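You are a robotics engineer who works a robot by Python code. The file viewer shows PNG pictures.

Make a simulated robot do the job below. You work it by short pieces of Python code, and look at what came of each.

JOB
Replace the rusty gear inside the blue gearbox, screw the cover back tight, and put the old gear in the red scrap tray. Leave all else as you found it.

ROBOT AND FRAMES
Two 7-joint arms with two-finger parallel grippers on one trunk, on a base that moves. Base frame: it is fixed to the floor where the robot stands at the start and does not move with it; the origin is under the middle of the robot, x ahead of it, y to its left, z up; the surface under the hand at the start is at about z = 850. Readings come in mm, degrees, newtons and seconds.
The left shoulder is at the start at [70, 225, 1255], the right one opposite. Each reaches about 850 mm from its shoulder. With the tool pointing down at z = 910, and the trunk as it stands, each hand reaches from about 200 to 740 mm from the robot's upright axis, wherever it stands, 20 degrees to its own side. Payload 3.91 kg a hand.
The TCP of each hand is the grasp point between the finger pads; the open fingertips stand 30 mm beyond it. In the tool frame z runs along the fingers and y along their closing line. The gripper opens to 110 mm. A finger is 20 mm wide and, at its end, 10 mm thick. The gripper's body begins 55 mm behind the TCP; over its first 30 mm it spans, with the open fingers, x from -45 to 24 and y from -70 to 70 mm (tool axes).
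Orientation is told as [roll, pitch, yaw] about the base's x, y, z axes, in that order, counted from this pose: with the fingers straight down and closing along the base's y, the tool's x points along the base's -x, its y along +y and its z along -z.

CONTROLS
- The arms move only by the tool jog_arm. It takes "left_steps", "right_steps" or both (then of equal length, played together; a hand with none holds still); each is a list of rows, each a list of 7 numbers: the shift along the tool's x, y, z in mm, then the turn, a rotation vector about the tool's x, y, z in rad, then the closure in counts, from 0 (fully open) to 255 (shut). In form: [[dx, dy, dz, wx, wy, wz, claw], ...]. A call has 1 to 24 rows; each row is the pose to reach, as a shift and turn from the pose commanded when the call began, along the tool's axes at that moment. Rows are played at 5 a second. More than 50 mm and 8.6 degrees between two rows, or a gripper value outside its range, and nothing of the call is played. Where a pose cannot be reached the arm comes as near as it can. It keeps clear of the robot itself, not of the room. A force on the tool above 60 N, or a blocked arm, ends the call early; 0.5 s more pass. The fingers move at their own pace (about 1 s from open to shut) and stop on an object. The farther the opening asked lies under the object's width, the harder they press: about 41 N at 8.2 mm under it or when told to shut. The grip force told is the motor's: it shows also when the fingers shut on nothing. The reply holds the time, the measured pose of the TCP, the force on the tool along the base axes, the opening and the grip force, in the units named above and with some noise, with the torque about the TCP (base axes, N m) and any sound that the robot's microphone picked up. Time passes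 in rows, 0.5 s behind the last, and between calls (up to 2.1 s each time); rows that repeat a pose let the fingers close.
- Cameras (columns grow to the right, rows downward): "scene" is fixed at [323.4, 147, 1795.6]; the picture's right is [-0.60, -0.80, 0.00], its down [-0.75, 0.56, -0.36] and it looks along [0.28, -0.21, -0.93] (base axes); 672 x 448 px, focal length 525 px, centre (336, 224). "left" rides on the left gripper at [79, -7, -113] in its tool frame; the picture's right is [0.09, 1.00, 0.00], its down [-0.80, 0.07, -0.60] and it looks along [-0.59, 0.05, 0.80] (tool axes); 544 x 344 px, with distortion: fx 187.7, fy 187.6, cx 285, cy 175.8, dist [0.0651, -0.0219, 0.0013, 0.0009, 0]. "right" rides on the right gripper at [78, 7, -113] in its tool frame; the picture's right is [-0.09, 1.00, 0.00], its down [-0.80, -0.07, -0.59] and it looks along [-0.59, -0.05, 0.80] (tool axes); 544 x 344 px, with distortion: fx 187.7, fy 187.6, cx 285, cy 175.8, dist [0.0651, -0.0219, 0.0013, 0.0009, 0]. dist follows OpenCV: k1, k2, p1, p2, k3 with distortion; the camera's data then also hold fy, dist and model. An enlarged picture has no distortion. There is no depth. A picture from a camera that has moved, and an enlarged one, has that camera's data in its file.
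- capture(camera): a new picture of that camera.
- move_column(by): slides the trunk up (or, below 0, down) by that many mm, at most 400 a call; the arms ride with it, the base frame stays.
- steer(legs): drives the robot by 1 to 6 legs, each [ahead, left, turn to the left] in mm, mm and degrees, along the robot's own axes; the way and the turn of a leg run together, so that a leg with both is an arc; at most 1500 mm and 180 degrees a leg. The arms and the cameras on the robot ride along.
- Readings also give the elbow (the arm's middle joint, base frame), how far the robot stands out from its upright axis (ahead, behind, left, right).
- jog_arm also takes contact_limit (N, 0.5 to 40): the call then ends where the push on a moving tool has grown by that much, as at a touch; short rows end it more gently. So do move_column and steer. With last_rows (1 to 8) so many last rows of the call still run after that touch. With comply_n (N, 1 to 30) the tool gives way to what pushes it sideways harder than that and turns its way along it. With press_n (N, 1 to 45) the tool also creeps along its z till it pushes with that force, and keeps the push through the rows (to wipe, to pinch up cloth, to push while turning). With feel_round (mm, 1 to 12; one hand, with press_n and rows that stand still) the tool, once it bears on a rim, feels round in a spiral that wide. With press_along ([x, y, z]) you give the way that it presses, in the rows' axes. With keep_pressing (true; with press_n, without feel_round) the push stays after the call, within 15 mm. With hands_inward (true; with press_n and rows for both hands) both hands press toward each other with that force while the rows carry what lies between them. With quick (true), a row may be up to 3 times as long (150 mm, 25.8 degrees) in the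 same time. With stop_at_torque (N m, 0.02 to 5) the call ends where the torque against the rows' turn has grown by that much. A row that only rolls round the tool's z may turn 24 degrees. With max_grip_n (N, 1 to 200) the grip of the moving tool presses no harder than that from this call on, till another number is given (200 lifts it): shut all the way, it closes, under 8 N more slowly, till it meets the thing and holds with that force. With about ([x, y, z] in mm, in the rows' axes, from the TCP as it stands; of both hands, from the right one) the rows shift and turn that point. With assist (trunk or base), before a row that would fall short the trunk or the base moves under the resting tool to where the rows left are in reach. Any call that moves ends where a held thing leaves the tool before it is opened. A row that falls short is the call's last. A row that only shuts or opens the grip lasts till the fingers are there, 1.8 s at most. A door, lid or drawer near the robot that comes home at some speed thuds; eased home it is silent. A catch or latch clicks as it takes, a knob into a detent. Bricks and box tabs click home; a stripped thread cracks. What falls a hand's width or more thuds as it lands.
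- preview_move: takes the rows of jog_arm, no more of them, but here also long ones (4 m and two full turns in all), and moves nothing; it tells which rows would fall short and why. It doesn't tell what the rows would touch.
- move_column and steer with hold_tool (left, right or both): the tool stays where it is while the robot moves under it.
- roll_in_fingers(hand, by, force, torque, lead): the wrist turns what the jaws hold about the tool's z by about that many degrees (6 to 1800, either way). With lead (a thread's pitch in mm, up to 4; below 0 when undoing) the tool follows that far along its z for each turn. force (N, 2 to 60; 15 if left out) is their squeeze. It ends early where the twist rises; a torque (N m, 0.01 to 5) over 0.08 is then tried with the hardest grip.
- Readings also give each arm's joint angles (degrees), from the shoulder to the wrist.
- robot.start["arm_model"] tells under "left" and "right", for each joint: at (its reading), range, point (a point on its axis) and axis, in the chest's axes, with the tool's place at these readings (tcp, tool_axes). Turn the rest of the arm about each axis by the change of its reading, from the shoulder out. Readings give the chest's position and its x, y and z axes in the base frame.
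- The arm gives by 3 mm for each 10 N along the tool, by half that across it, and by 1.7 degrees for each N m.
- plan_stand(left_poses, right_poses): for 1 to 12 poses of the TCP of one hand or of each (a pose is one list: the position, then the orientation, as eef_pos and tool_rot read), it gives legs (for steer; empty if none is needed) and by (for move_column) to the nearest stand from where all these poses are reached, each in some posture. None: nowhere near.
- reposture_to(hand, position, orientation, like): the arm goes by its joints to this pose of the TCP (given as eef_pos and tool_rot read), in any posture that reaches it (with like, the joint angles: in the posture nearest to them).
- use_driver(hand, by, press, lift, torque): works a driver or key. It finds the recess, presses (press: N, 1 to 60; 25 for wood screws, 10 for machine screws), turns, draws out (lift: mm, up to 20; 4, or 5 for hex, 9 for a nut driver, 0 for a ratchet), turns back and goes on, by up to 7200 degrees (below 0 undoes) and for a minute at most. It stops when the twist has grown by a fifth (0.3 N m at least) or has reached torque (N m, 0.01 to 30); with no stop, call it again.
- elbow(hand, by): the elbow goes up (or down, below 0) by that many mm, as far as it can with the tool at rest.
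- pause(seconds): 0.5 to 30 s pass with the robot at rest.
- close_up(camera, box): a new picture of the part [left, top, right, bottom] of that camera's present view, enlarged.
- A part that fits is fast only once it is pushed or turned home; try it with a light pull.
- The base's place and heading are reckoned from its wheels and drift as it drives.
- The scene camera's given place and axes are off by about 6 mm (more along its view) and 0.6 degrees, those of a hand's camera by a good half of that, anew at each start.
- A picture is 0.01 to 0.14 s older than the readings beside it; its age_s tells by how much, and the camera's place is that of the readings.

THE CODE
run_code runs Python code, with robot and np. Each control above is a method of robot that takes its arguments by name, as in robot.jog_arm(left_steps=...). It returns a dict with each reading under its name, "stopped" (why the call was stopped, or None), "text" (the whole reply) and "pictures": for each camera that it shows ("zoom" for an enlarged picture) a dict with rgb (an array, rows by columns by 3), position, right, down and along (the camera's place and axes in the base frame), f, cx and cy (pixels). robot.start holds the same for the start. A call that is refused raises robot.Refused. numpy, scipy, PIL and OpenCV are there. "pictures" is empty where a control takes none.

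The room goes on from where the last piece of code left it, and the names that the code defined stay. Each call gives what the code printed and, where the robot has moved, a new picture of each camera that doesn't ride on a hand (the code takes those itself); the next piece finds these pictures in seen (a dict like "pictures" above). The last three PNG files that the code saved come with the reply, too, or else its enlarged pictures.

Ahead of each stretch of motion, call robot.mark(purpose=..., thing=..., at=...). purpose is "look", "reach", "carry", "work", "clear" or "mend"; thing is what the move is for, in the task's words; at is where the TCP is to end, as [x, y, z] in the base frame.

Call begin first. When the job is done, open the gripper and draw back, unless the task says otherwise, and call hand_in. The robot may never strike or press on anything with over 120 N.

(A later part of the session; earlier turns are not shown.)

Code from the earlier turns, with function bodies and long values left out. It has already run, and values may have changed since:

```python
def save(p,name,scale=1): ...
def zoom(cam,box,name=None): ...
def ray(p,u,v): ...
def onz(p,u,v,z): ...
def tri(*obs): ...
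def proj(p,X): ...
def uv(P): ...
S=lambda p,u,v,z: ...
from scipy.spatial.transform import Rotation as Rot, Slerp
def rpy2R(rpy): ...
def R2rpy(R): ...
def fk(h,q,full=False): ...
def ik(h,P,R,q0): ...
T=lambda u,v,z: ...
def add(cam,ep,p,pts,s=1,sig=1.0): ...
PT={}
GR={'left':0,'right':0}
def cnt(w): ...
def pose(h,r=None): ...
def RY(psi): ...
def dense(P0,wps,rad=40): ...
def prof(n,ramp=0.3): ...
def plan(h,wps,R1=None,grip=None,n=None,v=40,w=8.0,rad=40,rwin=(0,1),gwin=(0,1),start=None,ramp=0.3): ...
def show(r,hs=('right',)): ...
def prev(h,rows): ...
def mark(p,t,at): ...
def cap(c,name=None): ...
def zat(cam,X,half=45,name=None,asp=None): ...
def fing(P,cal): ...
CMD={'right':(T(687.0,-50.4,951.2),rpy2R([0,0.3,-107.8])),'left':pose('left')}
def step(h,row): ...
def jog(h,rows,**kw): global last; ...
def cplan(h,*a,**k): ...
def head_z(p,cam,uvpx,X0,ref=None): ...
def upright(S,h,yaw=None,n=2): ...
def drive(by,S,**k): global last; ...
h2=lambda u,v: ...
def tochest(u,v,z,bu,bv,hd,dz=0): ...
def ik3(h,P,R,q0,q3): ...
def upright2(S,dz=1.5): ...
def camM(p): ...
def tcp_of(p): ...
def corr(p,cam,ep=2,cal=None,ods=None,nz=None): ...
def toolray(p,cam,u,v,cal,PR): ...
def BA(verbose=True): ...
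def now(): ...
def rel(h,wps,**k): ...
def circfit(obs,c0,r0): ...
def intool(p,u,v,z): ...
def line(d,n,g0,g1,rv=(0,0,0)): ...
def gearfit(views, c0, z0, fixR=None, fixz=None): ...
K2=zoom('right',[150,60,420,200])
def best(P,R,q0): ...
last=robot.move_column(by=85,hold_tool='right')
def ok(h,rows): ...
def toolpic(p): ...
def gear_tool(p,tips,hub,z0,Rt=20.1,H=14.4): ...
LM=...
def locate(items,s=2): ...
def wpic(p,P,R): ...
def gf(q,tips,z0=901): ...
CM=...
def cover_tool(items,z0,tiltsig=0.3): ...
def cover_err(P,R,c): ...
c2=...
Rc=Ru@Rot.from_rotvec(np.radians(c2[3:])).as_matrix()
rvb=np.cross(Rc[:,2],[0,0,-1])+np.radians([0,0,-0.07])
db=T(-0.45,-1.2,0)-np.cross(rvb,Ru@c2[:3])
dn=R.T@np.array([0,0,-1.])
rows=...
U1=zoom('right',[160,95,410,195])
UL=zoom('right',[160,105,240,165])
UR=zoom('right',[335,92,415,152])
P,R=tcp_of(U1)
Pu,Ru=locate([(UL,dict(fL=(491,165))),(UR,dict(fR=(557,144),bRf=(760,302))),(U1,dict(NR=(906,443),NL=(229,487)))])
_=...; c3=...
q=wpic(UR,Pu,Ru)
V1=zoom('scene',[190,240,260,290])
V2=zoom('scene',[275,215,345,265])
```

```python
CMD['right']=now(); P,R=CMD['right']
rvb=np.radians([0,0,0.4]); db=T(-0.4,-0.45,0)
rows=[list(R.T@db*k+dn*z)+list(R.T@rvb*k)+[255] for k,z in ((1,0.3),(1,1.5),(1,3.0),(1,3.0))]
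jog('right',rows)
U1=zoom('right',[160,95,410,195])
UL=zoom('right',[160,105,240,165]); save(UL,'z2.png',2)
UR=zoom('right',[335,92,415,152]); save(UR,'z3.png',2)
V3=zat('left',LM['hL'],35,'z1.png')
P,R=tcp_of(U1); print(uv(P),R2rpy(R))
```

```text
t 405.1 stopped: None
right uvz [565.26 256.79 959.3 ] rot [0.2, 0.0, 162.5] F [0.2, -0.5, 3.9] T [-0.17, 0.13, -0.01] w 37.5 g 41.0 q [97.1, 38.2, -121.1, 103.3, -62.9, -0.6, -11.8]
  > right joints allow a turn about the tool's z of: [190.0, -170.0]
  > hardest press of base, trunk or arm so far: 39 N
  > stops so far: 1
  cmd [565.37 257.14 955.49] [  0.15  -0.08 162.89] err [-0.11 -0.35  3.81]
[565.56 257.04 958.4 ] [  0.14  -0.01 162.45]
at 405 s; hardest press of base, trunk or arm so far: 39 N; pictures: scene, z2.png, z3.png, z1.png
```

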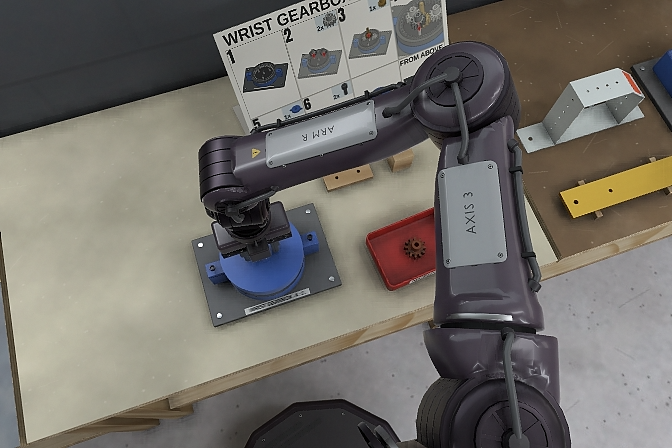

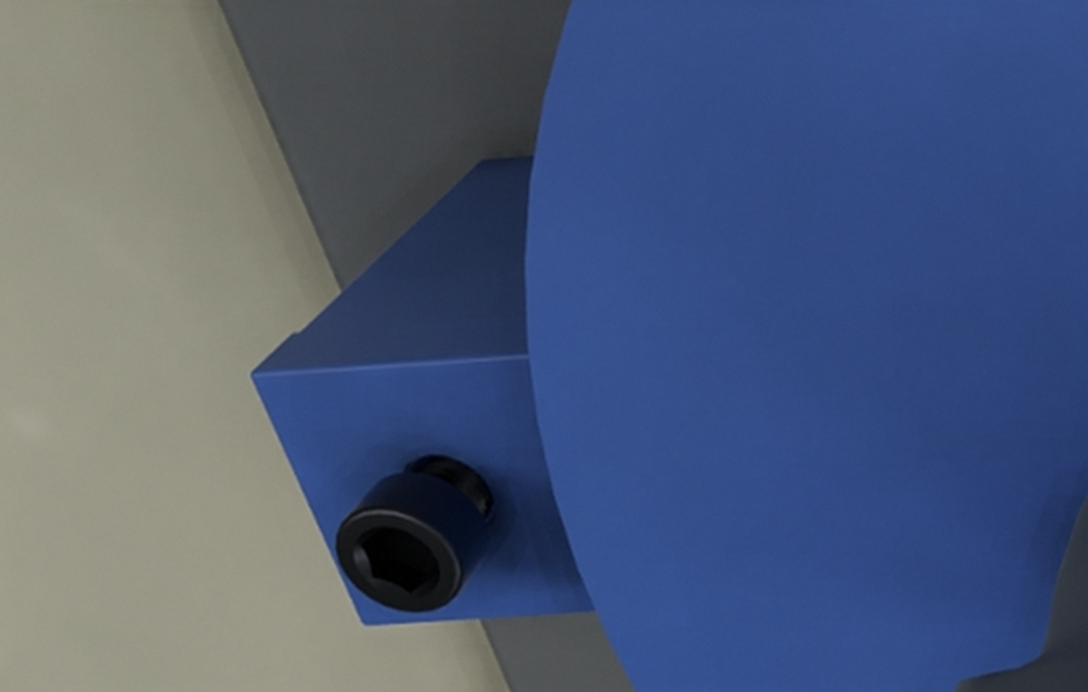

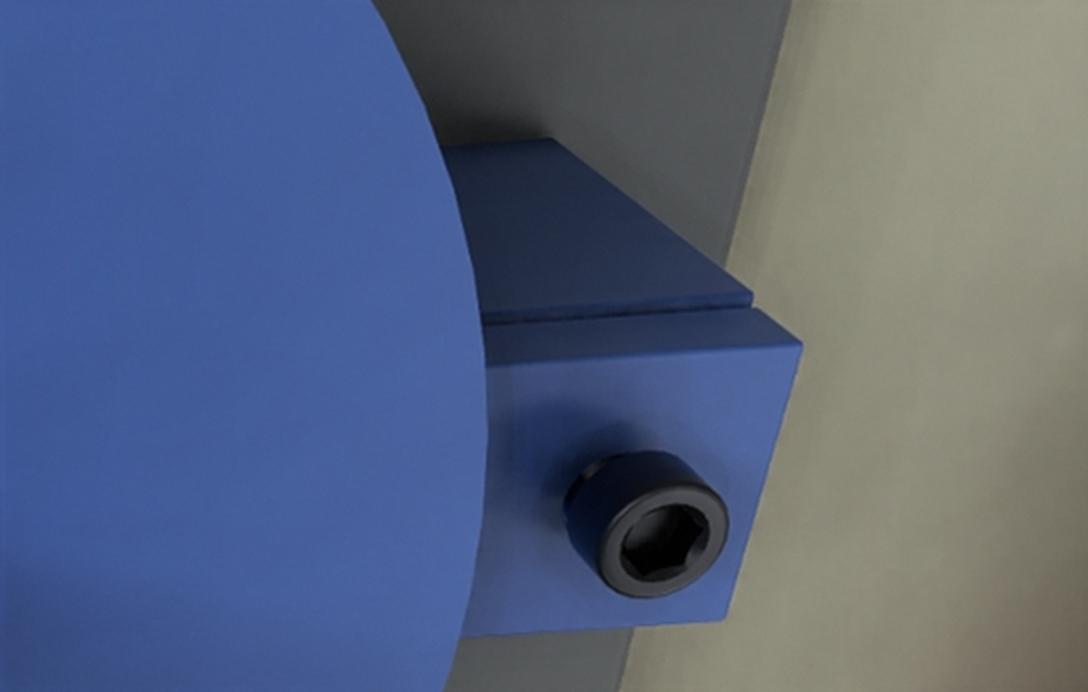

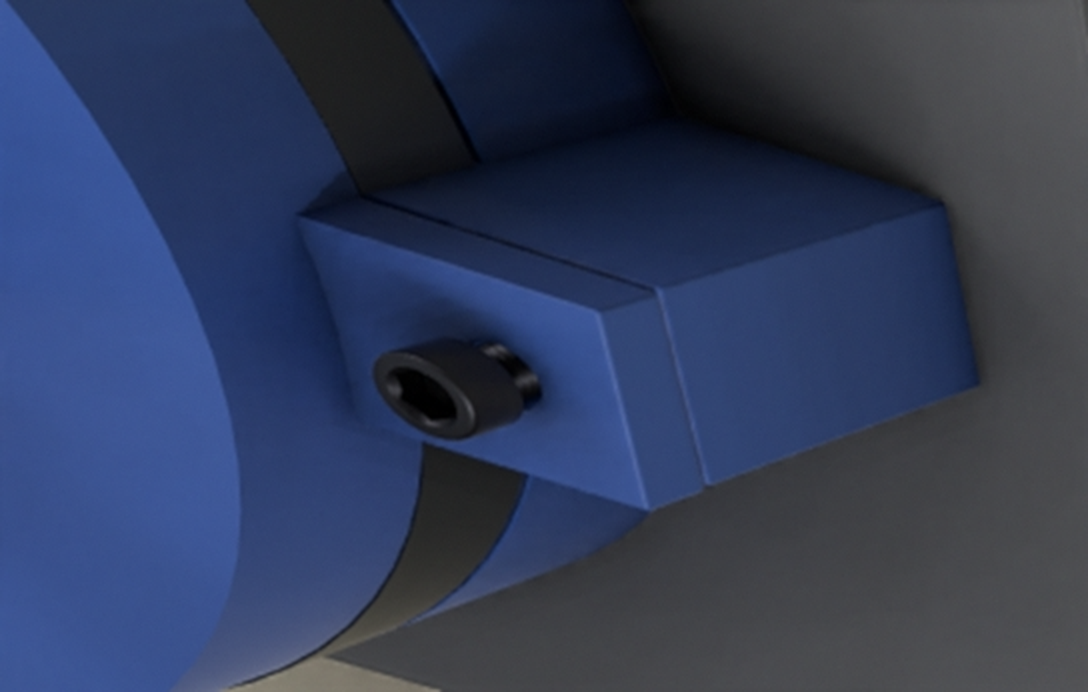

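```python
P,R=CMD['right']
rv=R.T@np.radians([0,0,0.45]); db=R.T@T(0.3,0,0)
jog('right',[list(dn*-2.2)+[0,0,0,255],list(db+dn*-2.2)+list(rv)+[255],list(db+dn*-2.2)+list(rv)+[255],list(db+dn*-0.5)+list(rv)+[255]])
UL=zoom('right',[160,105,240,165]); save(UL,'z2.png',2)
UR=zoom('right',[335,92,415,152]); save(UR,'z3.png',2)
P,R=tcp_of(UL); print(uv(P),R2rpy(R))
```

```text
t 406.1 stopped: None
right uvz [565.26 257.11 959.6 ] rot [0.2, -0.1, 163.0] F [0.3, -0.5, 0.4] T [0.17, -0.28, 0.02] w 37.5 g 40.6 q [97.2, 38.3, -121.1, 103.5, -62.9, -0.7, -12.1]
  > right joints allow a turn about the tool's z of: [190.0, -170.0]
  > hardest press of base, trunk or arm so far: 39 N
  > stops so far: 1
  cmd [565.66 257.14 955.99] [  0.15  -0.08 163.34] err [-0.4  -0.03  3.61]
[565.15 256.89 958.62] [  0.15  -0.03 162.84]
at 406 s; hardest press of base, trunk or arm so far: 39 N; pictures: scene, z2.png, z3.png
```

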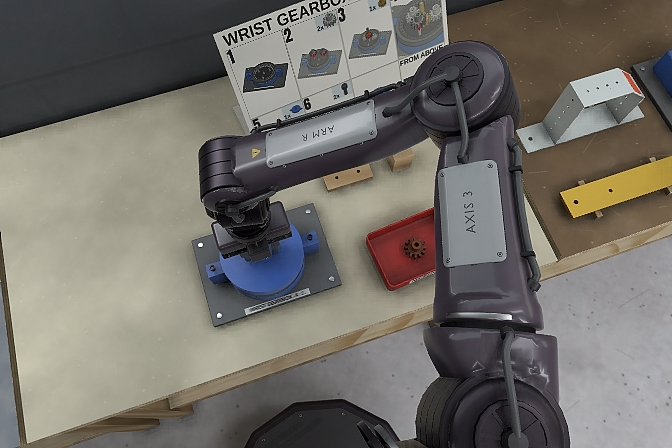

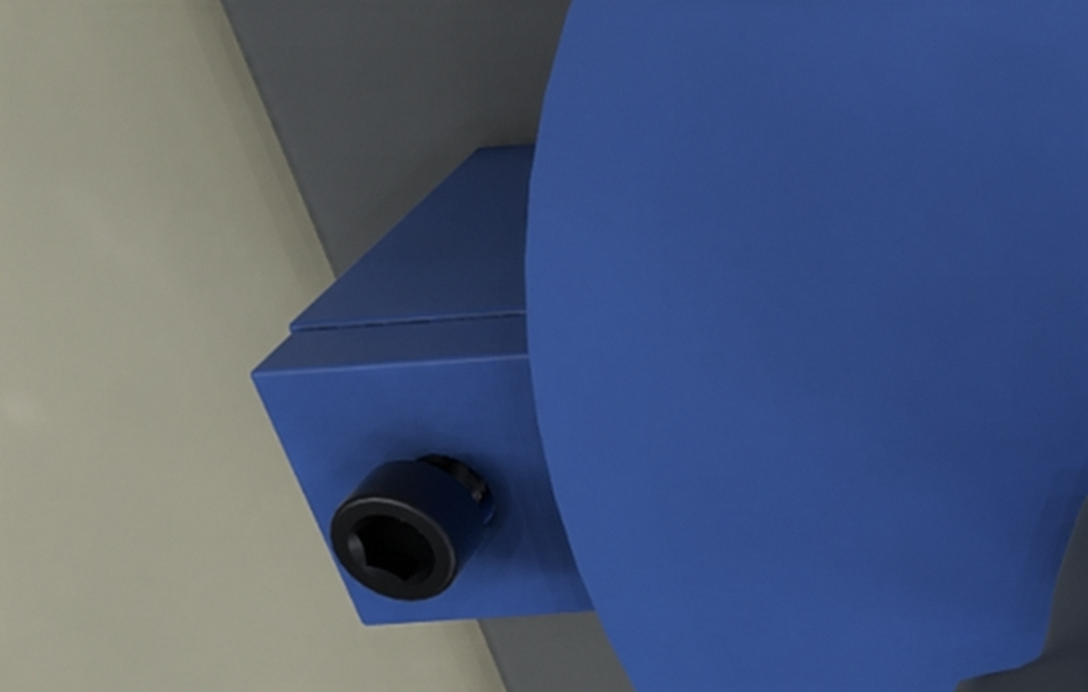

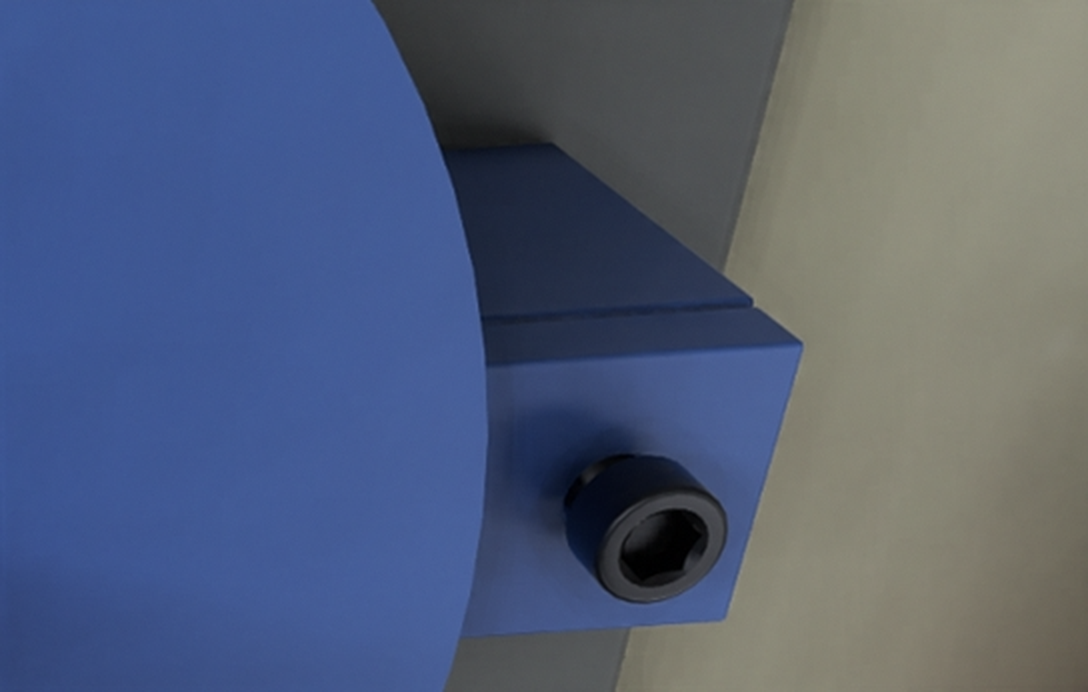

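```python
mark('clear','gearbox cover',CMD['right'][0]+[0,0,40])
jog('right',[list(dn*-1.8)+[0,0,0,255],list(dn*-1.8)+[0,0,0,cnt(52)]])
UL=zoom('right',[160,105,240,165]); save(UL,'z2.png',2)
UR=zoom('right',[335,92,415,152]); save(UR,'z3.png',2)
P0=CMD['right'][0]; tgt=T(686,-52.5,1002)
rows=cplan('right',[P0+[0,0,60],tgt+[0,0,16],tgt],RY(-90),cnt(46),rad=[30,16],rwin=(0.1,0.92),gwin=(0.2,0.8))
if ok('right',rows):
    mark('reach','T-handle hex key',T(686,-52.5,953))
    jog('right',rows)
    X1=zoom('right',[205,80,360,178]); save(X1,'z1.png',2)
    P,R=tcp_of(X1); print(uv(P),R2rpy(R))
```

```text
t 407.0 stopped: None
right uvz [565.66 258.81 957.1 ] rot [0.3, -0.1, 163.1] F [-0.1, 0.2, 0.0] T [-0.02, 0.01, -0.01] w 52.4 g 0.0 q [97.1, 38.2, -121.1, 103.4, -62.8, -0.7, -12.4]
  > right joints allow a turn about the tool's z of: [190.0, -170.0]
  > hardest press of base, trunk or arm so far: 39 N
  > stops so far: 1
  cmd [565.66 257.14 957.79] [  0.15  -0.08 163.34] err [ 0.01  1.67 -0.69]
18 rows: every row is in reach
t 411.2 stopped: None
right uvz [ 685.02  -51.77 1002.5 ] rot [0.4, 0.0, -107.7] F [-0.1, 0.9, -0.9] T [0.02, -0.03, 0.0] w 46.7 g 0.1 q [108.2, 65.3, -130.9, 74.7, -67.9, 13.3, -155.6]
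  > right joints allow a turn about the tool's z of: [330.0, -20.0]
  > hardest press of base, trunk or arm so far: 39 N
  > stops so far: 1
  cmd [ 686.   -52.5 1002. ] [   0.     0.  -107.8] err [-0.98  0.73  0.5 ]
[ 684.78  -52.22 1002.49] [   0.26    0.06 -107.78]
at 411 s; hardest press of base, trunk or arm so far: 39 N; pictures: scene, z2.png, z3.png, z1.png
```

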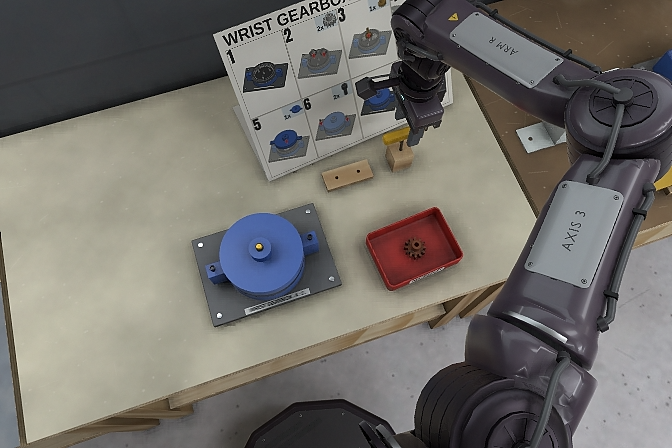

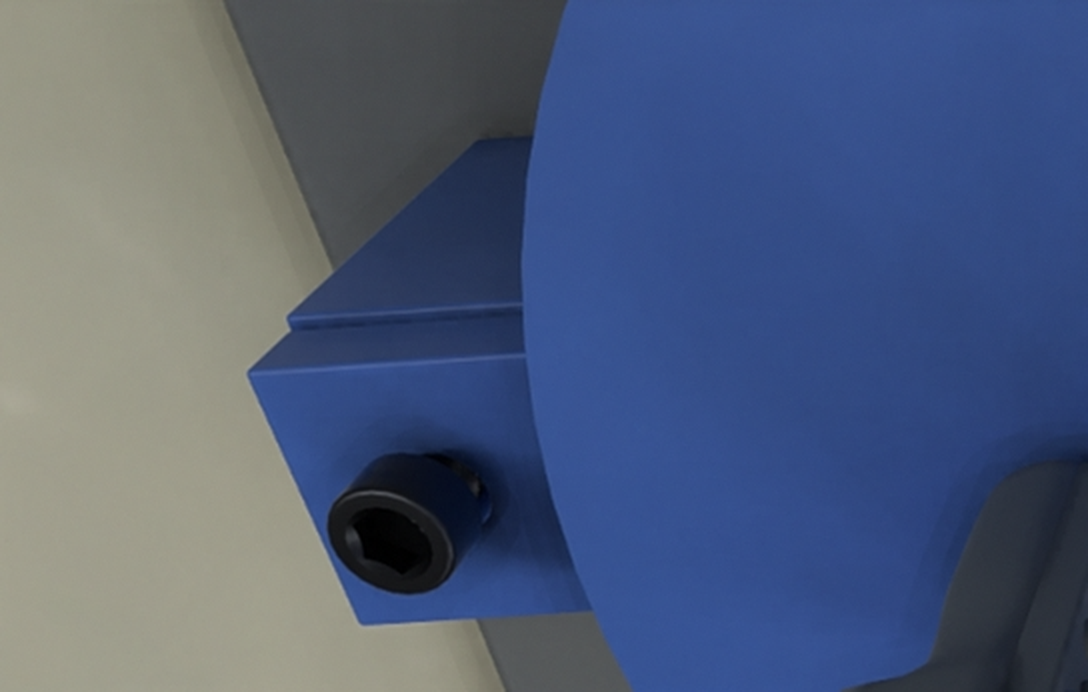

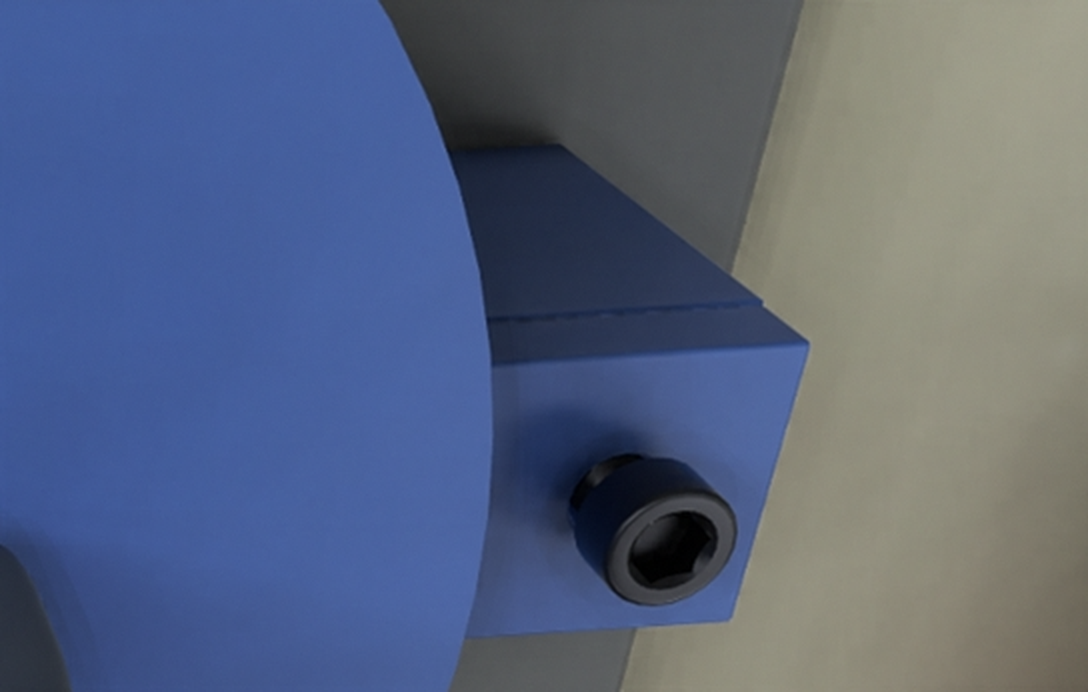

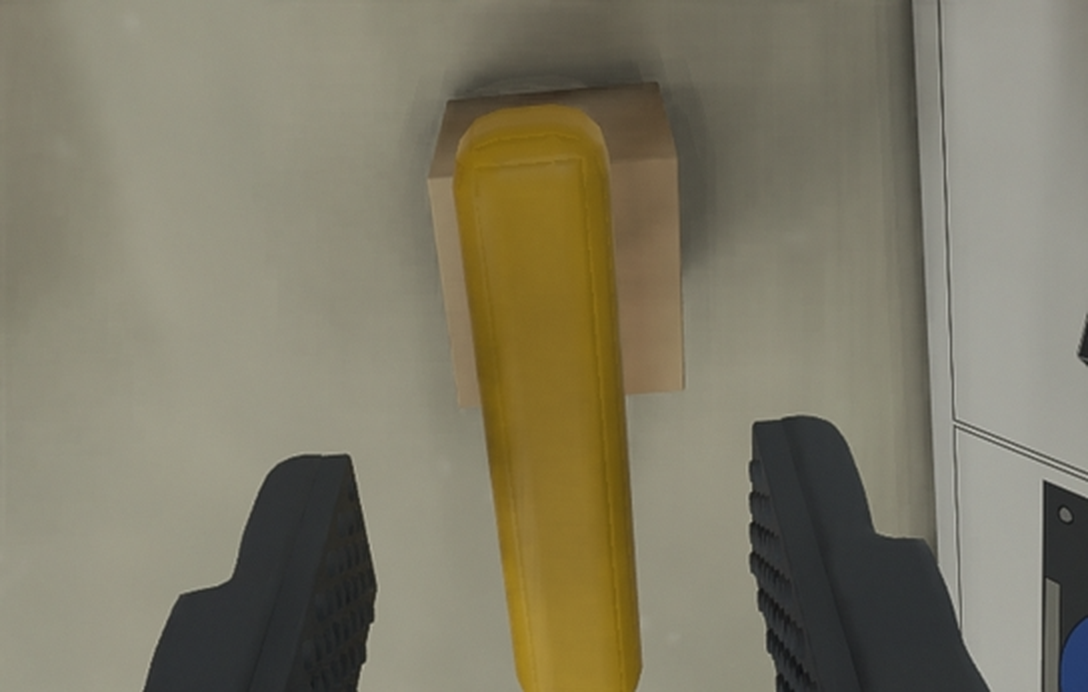

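```python
X2=zoom('right',[215,90,355,200]); save(X2,'z1.png',2)
for n in ('kNL','kFL','kFR','kNR','kFLb','kNLb'): LM[n]=PT[n]
Px,Rx=locate([(X1,dict(kNL=(428,179),kFL=(677,156),kFR=(684,389),kNR=(459,406),kFLb=(658,83),kNLb=(447,101)))])
q=wpic(X1,Px,Rx); a,b=onz(q,*h2(477,166),962.1),onz(q,*h2(580,159),962.1); print(uv(a),uv(b),uv(Px))
c=(a+b)/2+T(0,-37.65,0); print('handle centre',uv(c),'hole',uv(PT['khole']))
print('first time',uv((PT['HNL']+PT['HFL'])/2),uv(sum(PT[k] for k in ('HFL','HFR','HNL','HNR'))/4))
```

```text
corr [ 0.65 -0.89 -1.53] [ 0.01 -0.01  0.05] rms 0.41
[680.83 -14.13 962.1 ] [692.16 -14.33 962.1 ] [ 685.43  -53.11 1000.96]
handle centre [686.5  -51.88 962.1 ] hole [687.14 -53.06 896.26]
first time [686.01 -14.35 962.15] [685.74 -51.97 962.14]
at 411 s; hardest press of base, trunk or arm so far: 39 N; pictures: z1.png
```

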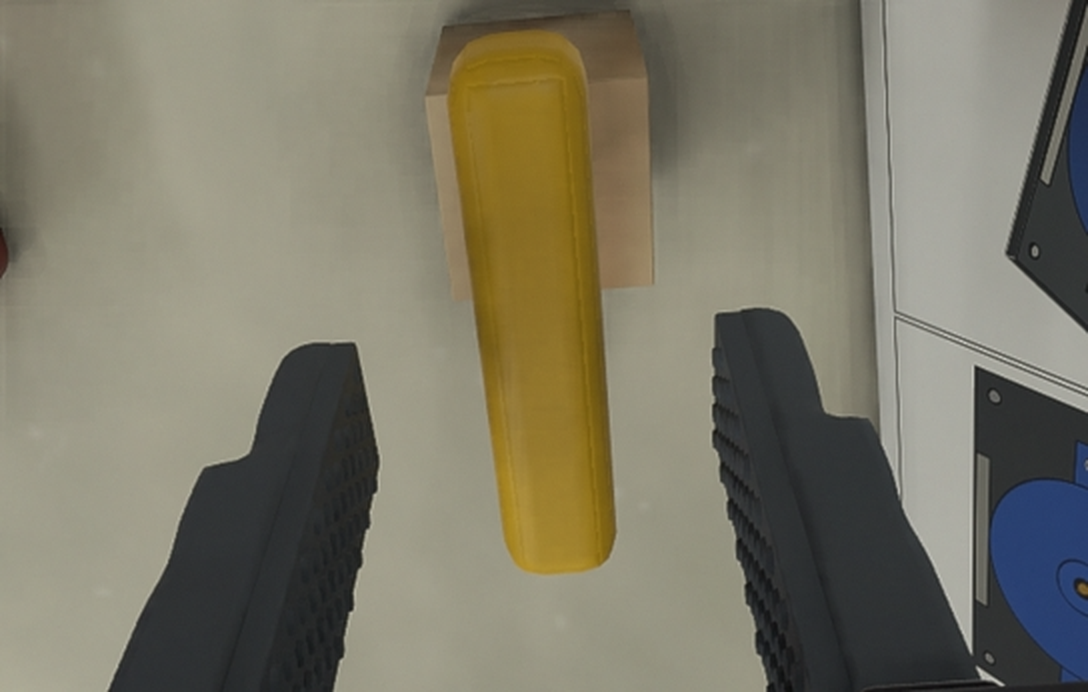

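```python
P,R=CMD['right']
want=np.array([0,0,-1.])+T(0,-np.radians(0.7),0); want/=np.linalg.norm(want)
rvb=np.cross(Rx[:,2],want); db=T(686.2,-52.1,953)-Px; print(np.degrees(rvb),uv(db))
rows=line(R.T@db,6,GR['right'],cnt(30),R.T@rvb); rows.append(rows[-1][:6]+[255])
if ok('right',rows): jog('right',rows)
X3=zoom('right',[235,60,335,150]); save(X3,'z1.png',2)
P,R=tcp_of(X3); print(uv(P),R2rpy(R),uv(R[:,2])*57.3); KEY2=(P,R)
```

```text
[-0.66  0.49 -0.  ] [  0.77   1.01 -47.96]
7 rows: every row is in reach
t 413.8 stopped: None
right uvz [686.02 -52.6  955.3 ] rot [-0.1, -0.9, -107.6] F [0.6, -0.7, -0.3] T [0.02, 0.0, 0.0] w 16.7 g 41.1 q [100.4, 62.3, -130.9, 71.4, -61.3, 13.5, -154.0]
  > right joints allow a turn about the tool's z of: [340.0, -20.0]
  > hardest press of base, trunk or arm so far: 39 N
  > stops so far: 1
  cmd [686.77 -51.49 954.04] [  -0.26   -0.78 -107.8 ] err [-0.75 -1.12  1.26]
[684.56 -52.3  954.83] [  -0.19   -0.87 -107.73] [ -0.19  -0.87 -57.29]
at 414 s; hardest press of base, trunk or arm so far: 39 N; pictures: scene, z1.png
```

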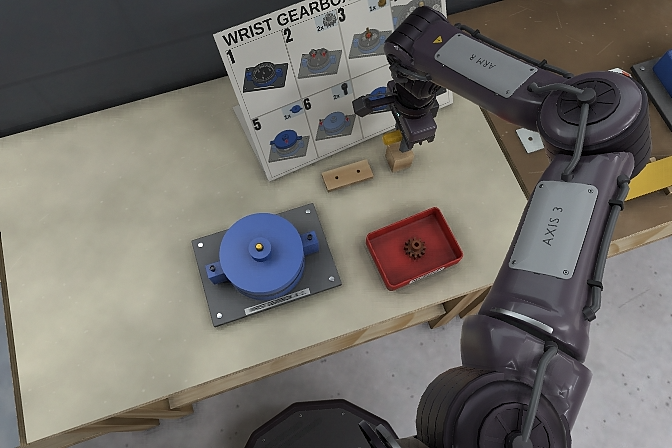

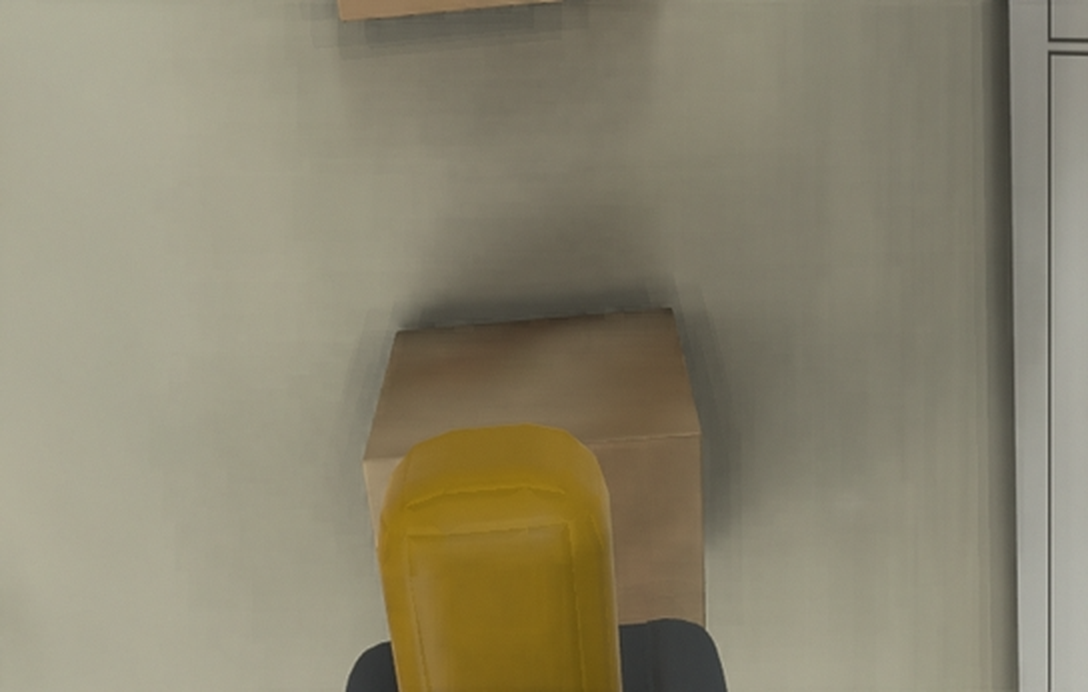

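```python
TIP=np.array([0,0.7,101.7])
SL=np.r_[PT['sL'][:2],914.3]; SR=np.r_[PT['sR'][:2],914.3]
P0,Ra=CMD['right']; R1=RY(-35)
tgt=SL+[0,0,11.5]-R1@TIP
rows=cplan('right',[P0-Ra[:,2]*118,tgt+[0,0,46],tgt],R1,rad=[62,30],rwin=(0.14,0.9),v=38)
if ok('right',rows):
    mark('carry','T-handle hex key to the left cover screw',tgt)
    jog('right',rows)
    P,R=now(); print('tip-screw',uv(P+R@TIP-SL),R2rpy(R))
    D1=zat('scene',SL+[0,0,10],35,'z1.png')
    D2=zat('left',SL+[0,0,10],35,'z2.png')
```

```text
19 rows: every row is in reach
t 418.6 stopped: None
right uvz [ 566.62  345.13 1028.5 ] rot [0.1, -0.3, -53.2] F [-0.1, -0.4, 0.2] T [0.0, -0.01, 0.02] w 16.7 g 40.5 q [106.4, 23.9, -119.0, 99.7, -65.6, 10.5, -145.3]
  > right joints allow a turn about the tool's z of: [320.0, -40.0]
  > hardest press of base, trunk or arm so far: 39 N
  > stops so far: 1
  cmd [ 566.34  344.52 1027.5 ] [  0.    0.  -52.8] err [0.28 0.61 1.  ]
tip-screw [ 0.51  1.49 11.36] [  0.04  -0.27 -53.09]
at 419 s; hardest press of base, trunk or arm so far: 39 N; pictures: scene, z1.png, z2.png
```

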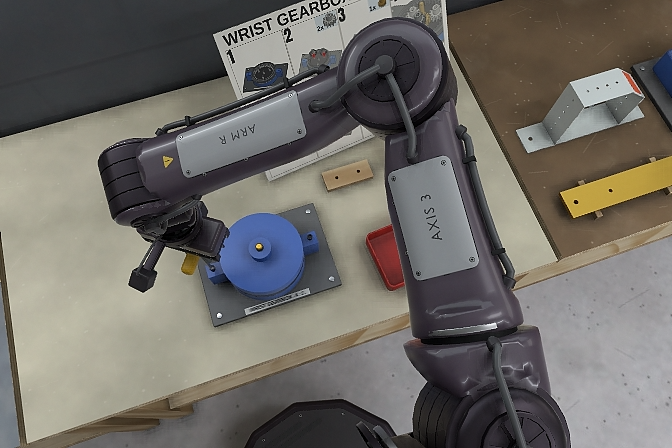

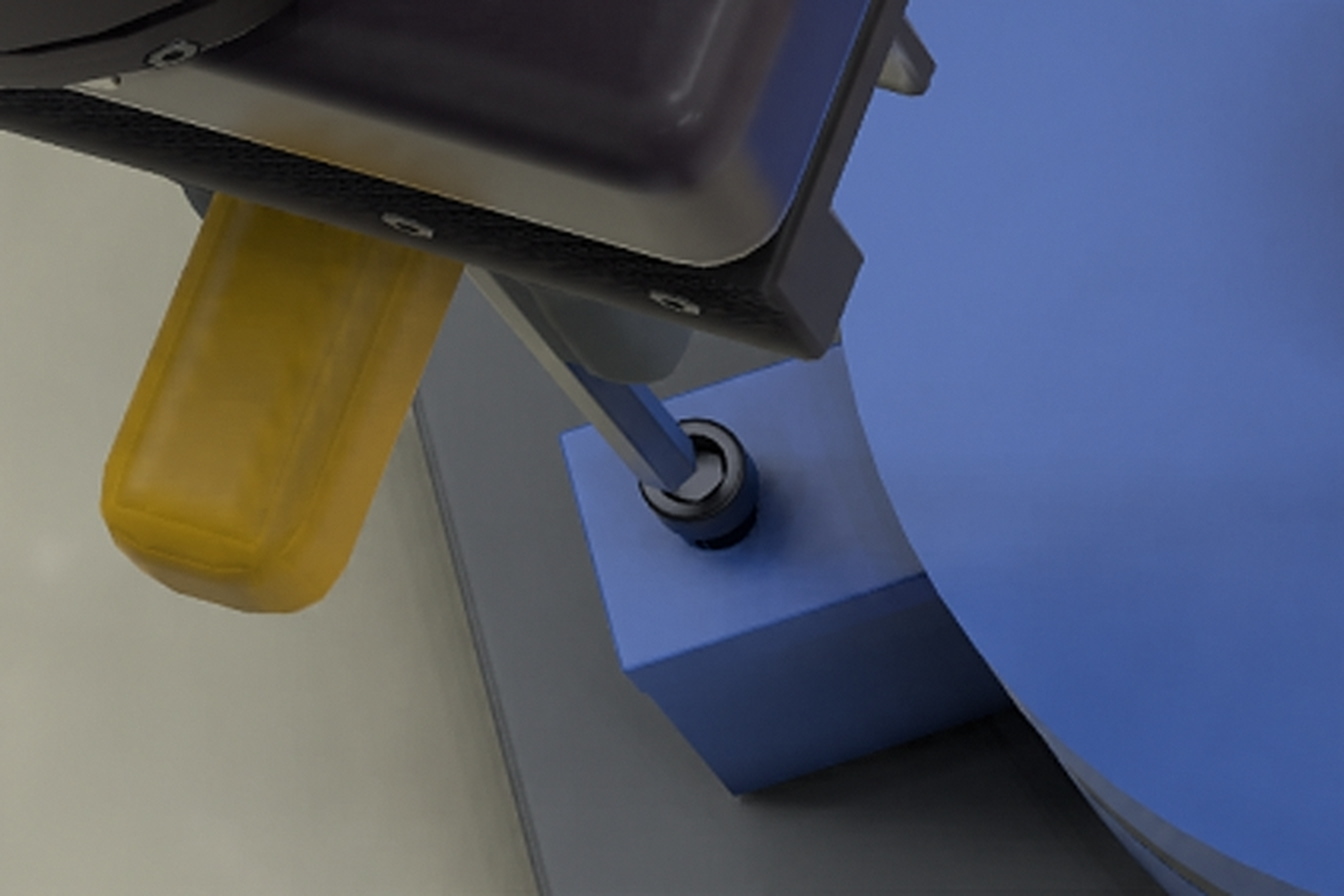

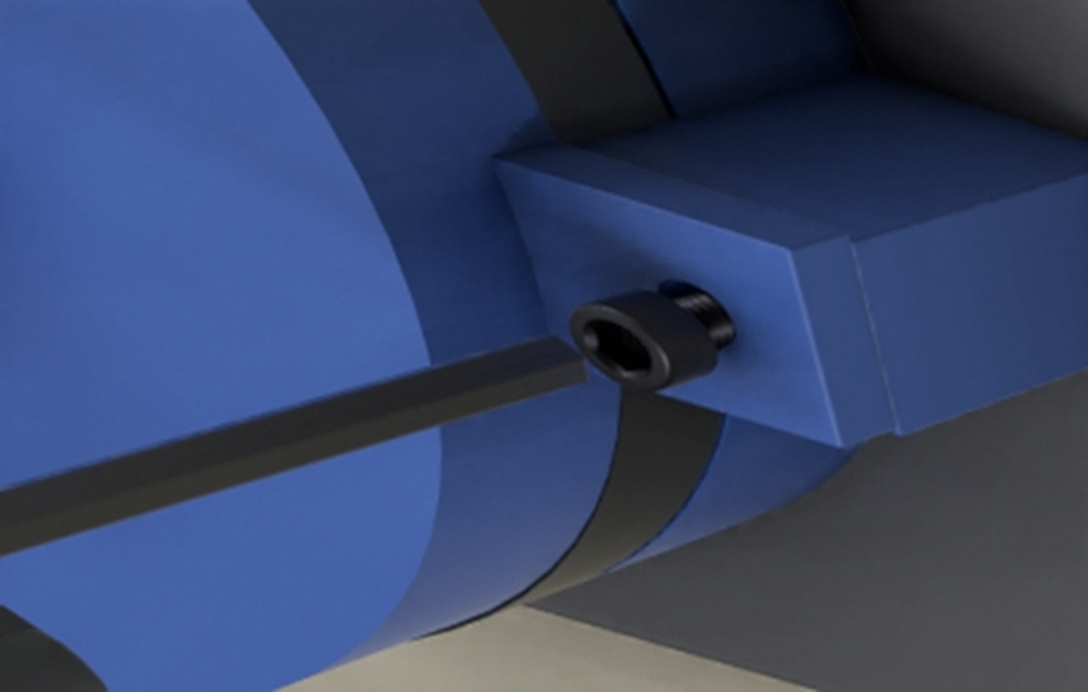

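```python
qs,ql=corr(D1,'scene'),corr(D2,'left')
a=tri((qs,*h2(692,470)),(ql,*h2(620,348))); b=tri((qs,*h2(669,464)),(ql,*h2(563,360)))
e=b[0]-a[0]; print(a,b,'tip-head',uv(e))
D2ref=D2
if np.linalg.norm(e[:2])<1.6:
    mark('work','left cover screw (tighten)',SL+[0,0,100])
    drive(1800,SL,torque=1.2); print(uv(np.array(last['right_elbow'])))
    D1=zat('scene',SL+[0,0,10],35,'z1.png')
    D2=zat('left',SL+[0,0,10],35,'z2.png')
```

```text
(array([645.84, 155.35, 918.28]), [0.62, 0.62]) (array([644.88, 156.55, 925.8 ]), [0.75, 0.75]) tip-head [-1.28  0.85  7.52]
t 480.8 stopped: None
right uvz [ 565.49  346.03 1022.4 ] rot [-0.9, -0.8, 13.6] F [0.0, -0.5, -1.1] T [-0.02, 0.02, 0.01] w 16.7 g 41.3 q [86.7, 28.1, -93.8, 95.8, -85.0, -4.9, 141.3]
  > hardest press of base, trunk or arm so far: 39 N
  > stops so far: 1
  > turned: 501.0
tip-screw [0.43 0.91 6.41] wall 89.52102041244507
[ 508.19   66.54 1317.1 ]
at 481 s; hardest press of base, trunk or arm so far: 39 N; pictures: scene, z1.png, z2.png
```

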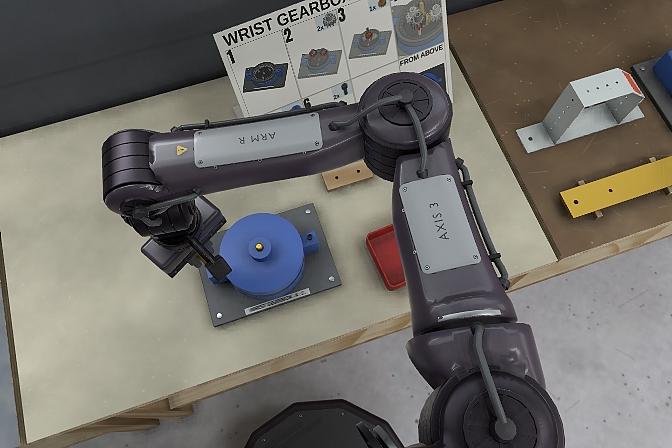

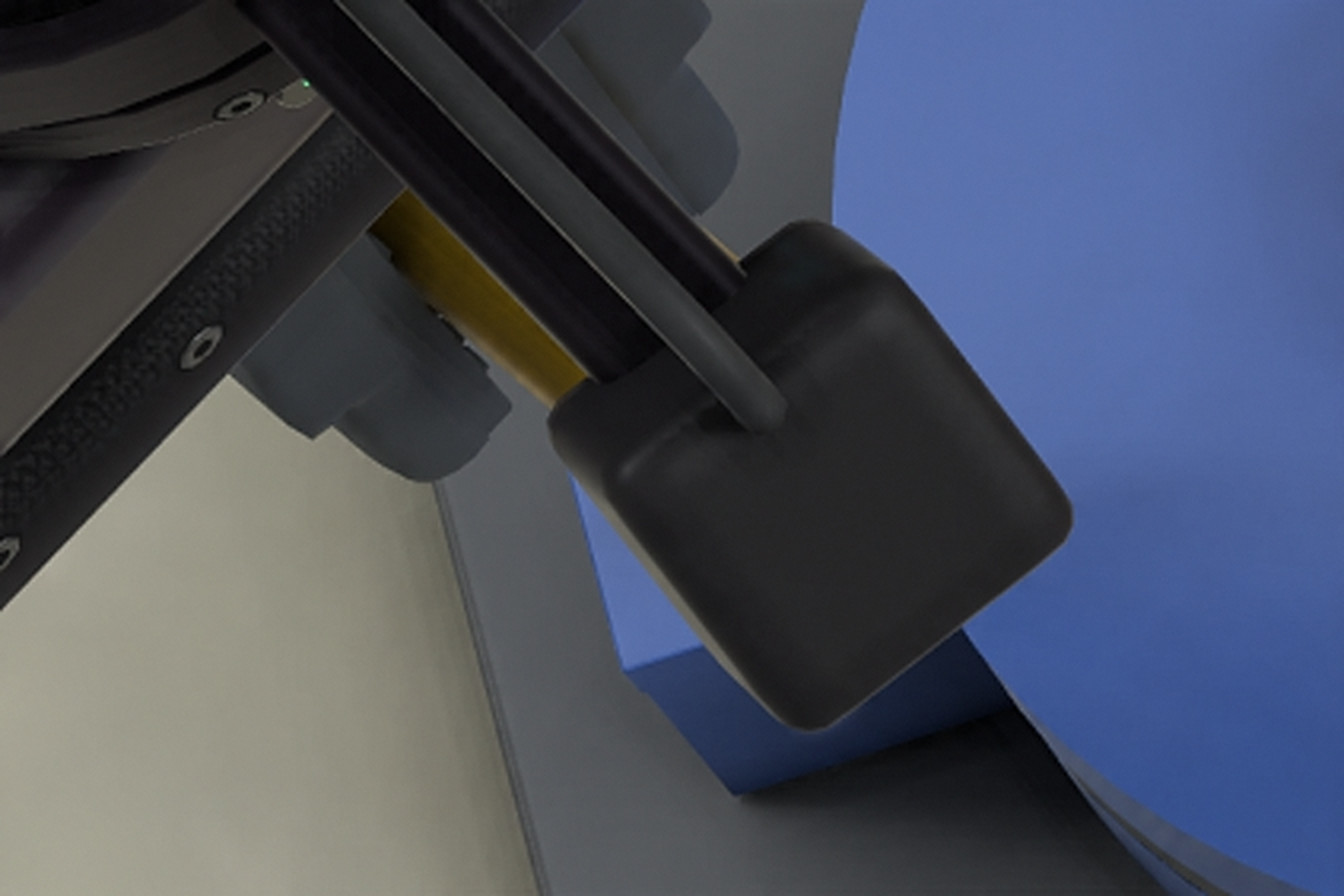

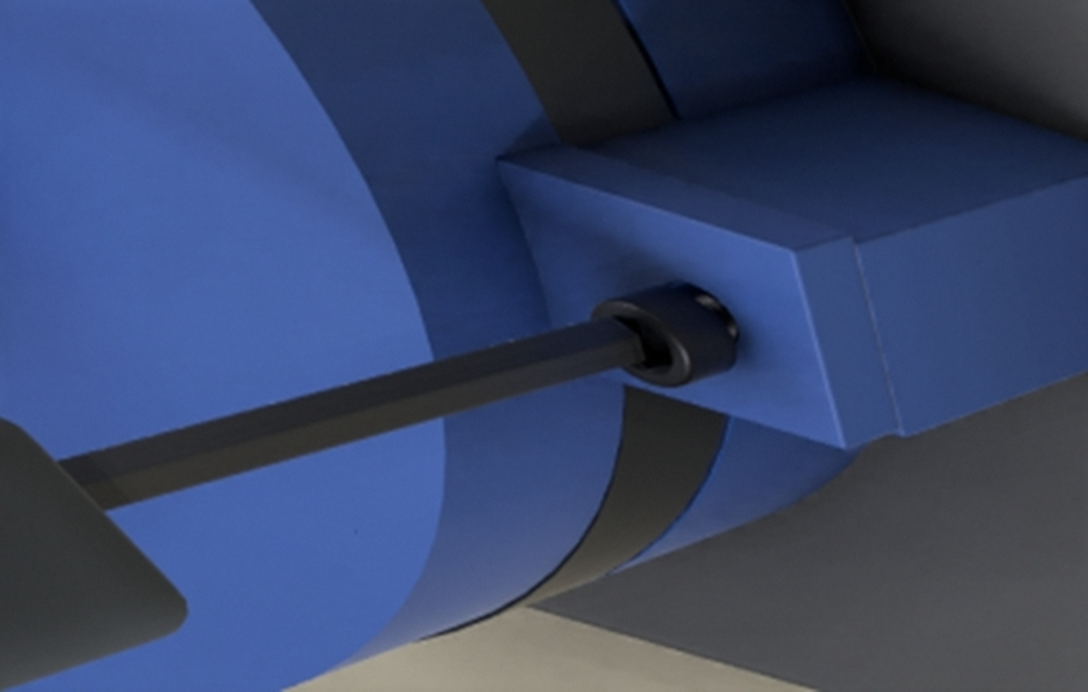

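```python
def upright3(S,dz=1.0,k=0.4):
    P,R=now(); R1=rpy2R([0,0,R2rpy(R)[2]]); tip=P+R@TIP; e=tip-S
    CMD['right']=(P,R)
    tgt=tip-k*np.r_[e[:2],0]+[0,0,dz]-R1@TIP
    jog('right',cplan('right',[tgt],R1,n=2))
    P,R=now(); e=P+R@TIP-S; print('tip-screw',uv(e),R2rpy(R)); return e
e=upright3(SL,1.5)
last=robot.elbow(hand='right',by=60); show(last)
P,R=now(); print('tip-screw',uv(P+R@TIP-SL))
D2=zat('left',SL+[0,0,10],35,'z2.png')
D1=zat('scene',SL+[0,0,10],35,'z1.png')
```

```text
t 481.6 stopped: None
right uvz [ 568.92  344.82 1021.2 ] rot [0.2, 0.2, 13.6] F [0.0, -0.9, -0.2] T [-0.04, -0.02, 0.0] w 16.7 g 40.4 q [89.9, 28.2, -97.9, 95.1, -82.0, -0.7, 140.6]
  > right joints allow a turn about the tool's z of: [30.0, -330.0]
  > hardest press of base, trunk or arm so far: 39 N
  > stops so far: 1
  cmd [ 566.86  346.03 1023.36] [-0.    0.   13.66] err [ 2.06 -1.21 -2.16]
tip-screw [0.91 0.54 5.63] [ 0.2   0.33 13.57]
t 482.6 stopped: None
right uvz [ 569.16  346.37 1021.6 ] rot [0.1, 0.1, 13.6] F [0.2, 0.1, -1.0] T [0.01, -0.03, -0.04] w 16.7 g 41.4 q [104.6, 24.1, -117.8, 98.3, -66.6, 10.2, 146.7]
  > hardest press of base, trunk or arm so far: 39 N
  > stops so far: 1
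tip-screw [-0.6   0.8   6.39]
at 483 s; hardest press of base, trunk or arm so far: 39 N; pictures: scene, z2.png, z1.png
```

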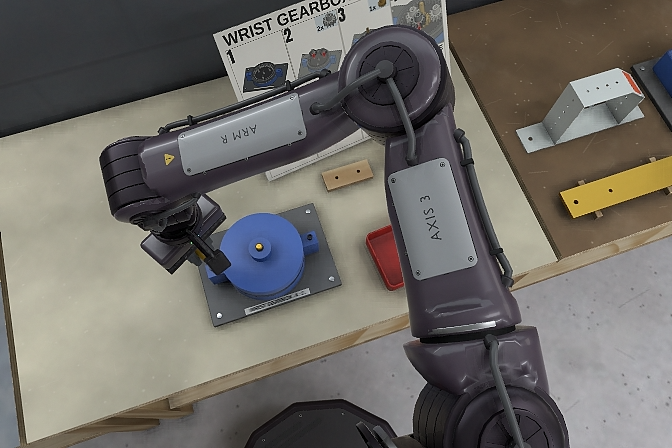

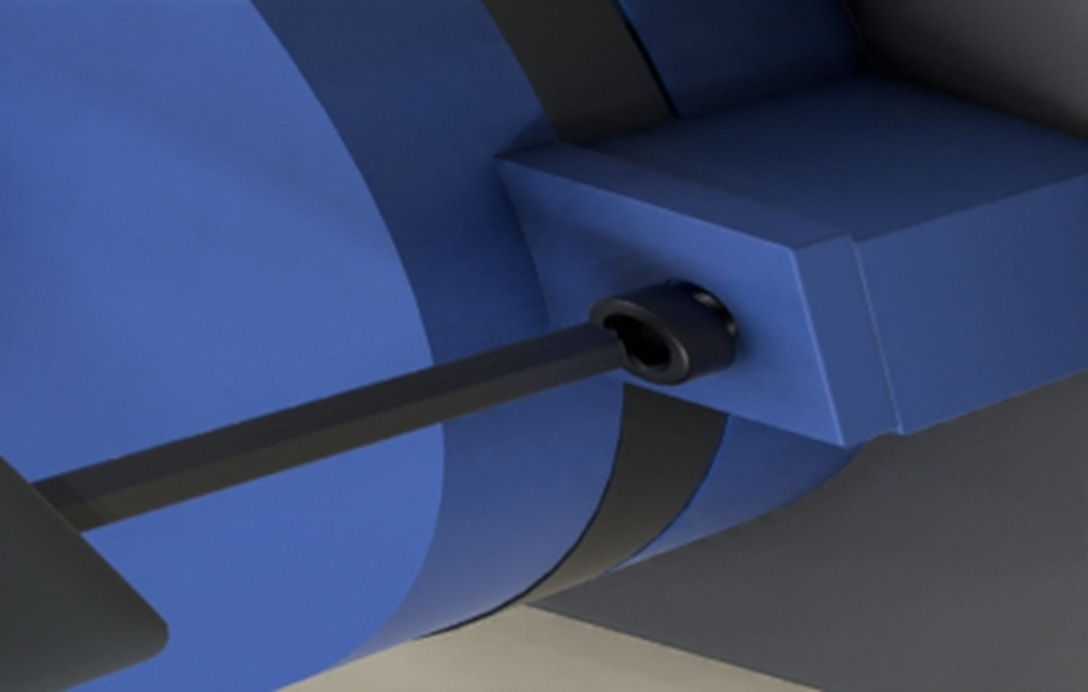

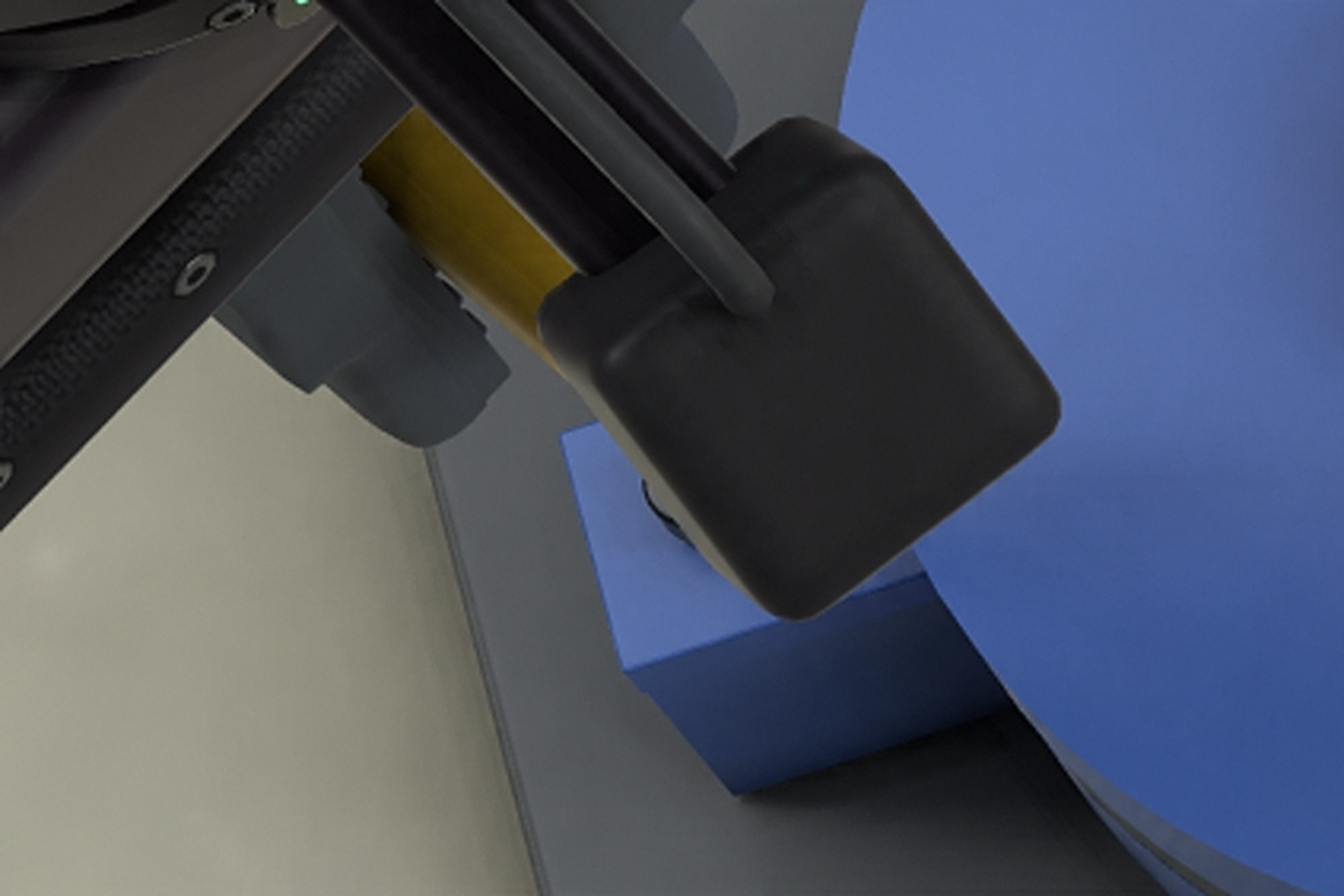

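```python
drive(1440,SL,torque=1.2); print(uv(np.array(last['right_elbow'])))
D1=zat('scene',SL+[0,0,10],35,'z1.png')
D2=zat('left',SL+[0,0,10],35,'z2.png')
```

```text
t 540.5 stopped: None
right uvz [ 567.2   346.27 1019.6 ] rot [-0.2, -0.9, 13.2] F [-0.5, -0.8, 0.0] T [0.04, 0.01, -0.01] w 16.7 g 41.3 q [84.9, 28.9, -92.5, 95.4, -85.0, -5.9, 140.4]
  > hardest press of base, trunk or arm so far: 39 N
  > stops so far: 1
  > turned: 632.0
tip-screw [1.65 2.29 3.61] wall 114.17122340202332
[ 507.06   62.18 1311.3 ]
at 541 s; hardest press of base, trunk or arm so far: 39 N; pictures: scene, z1.png, z2.png
```

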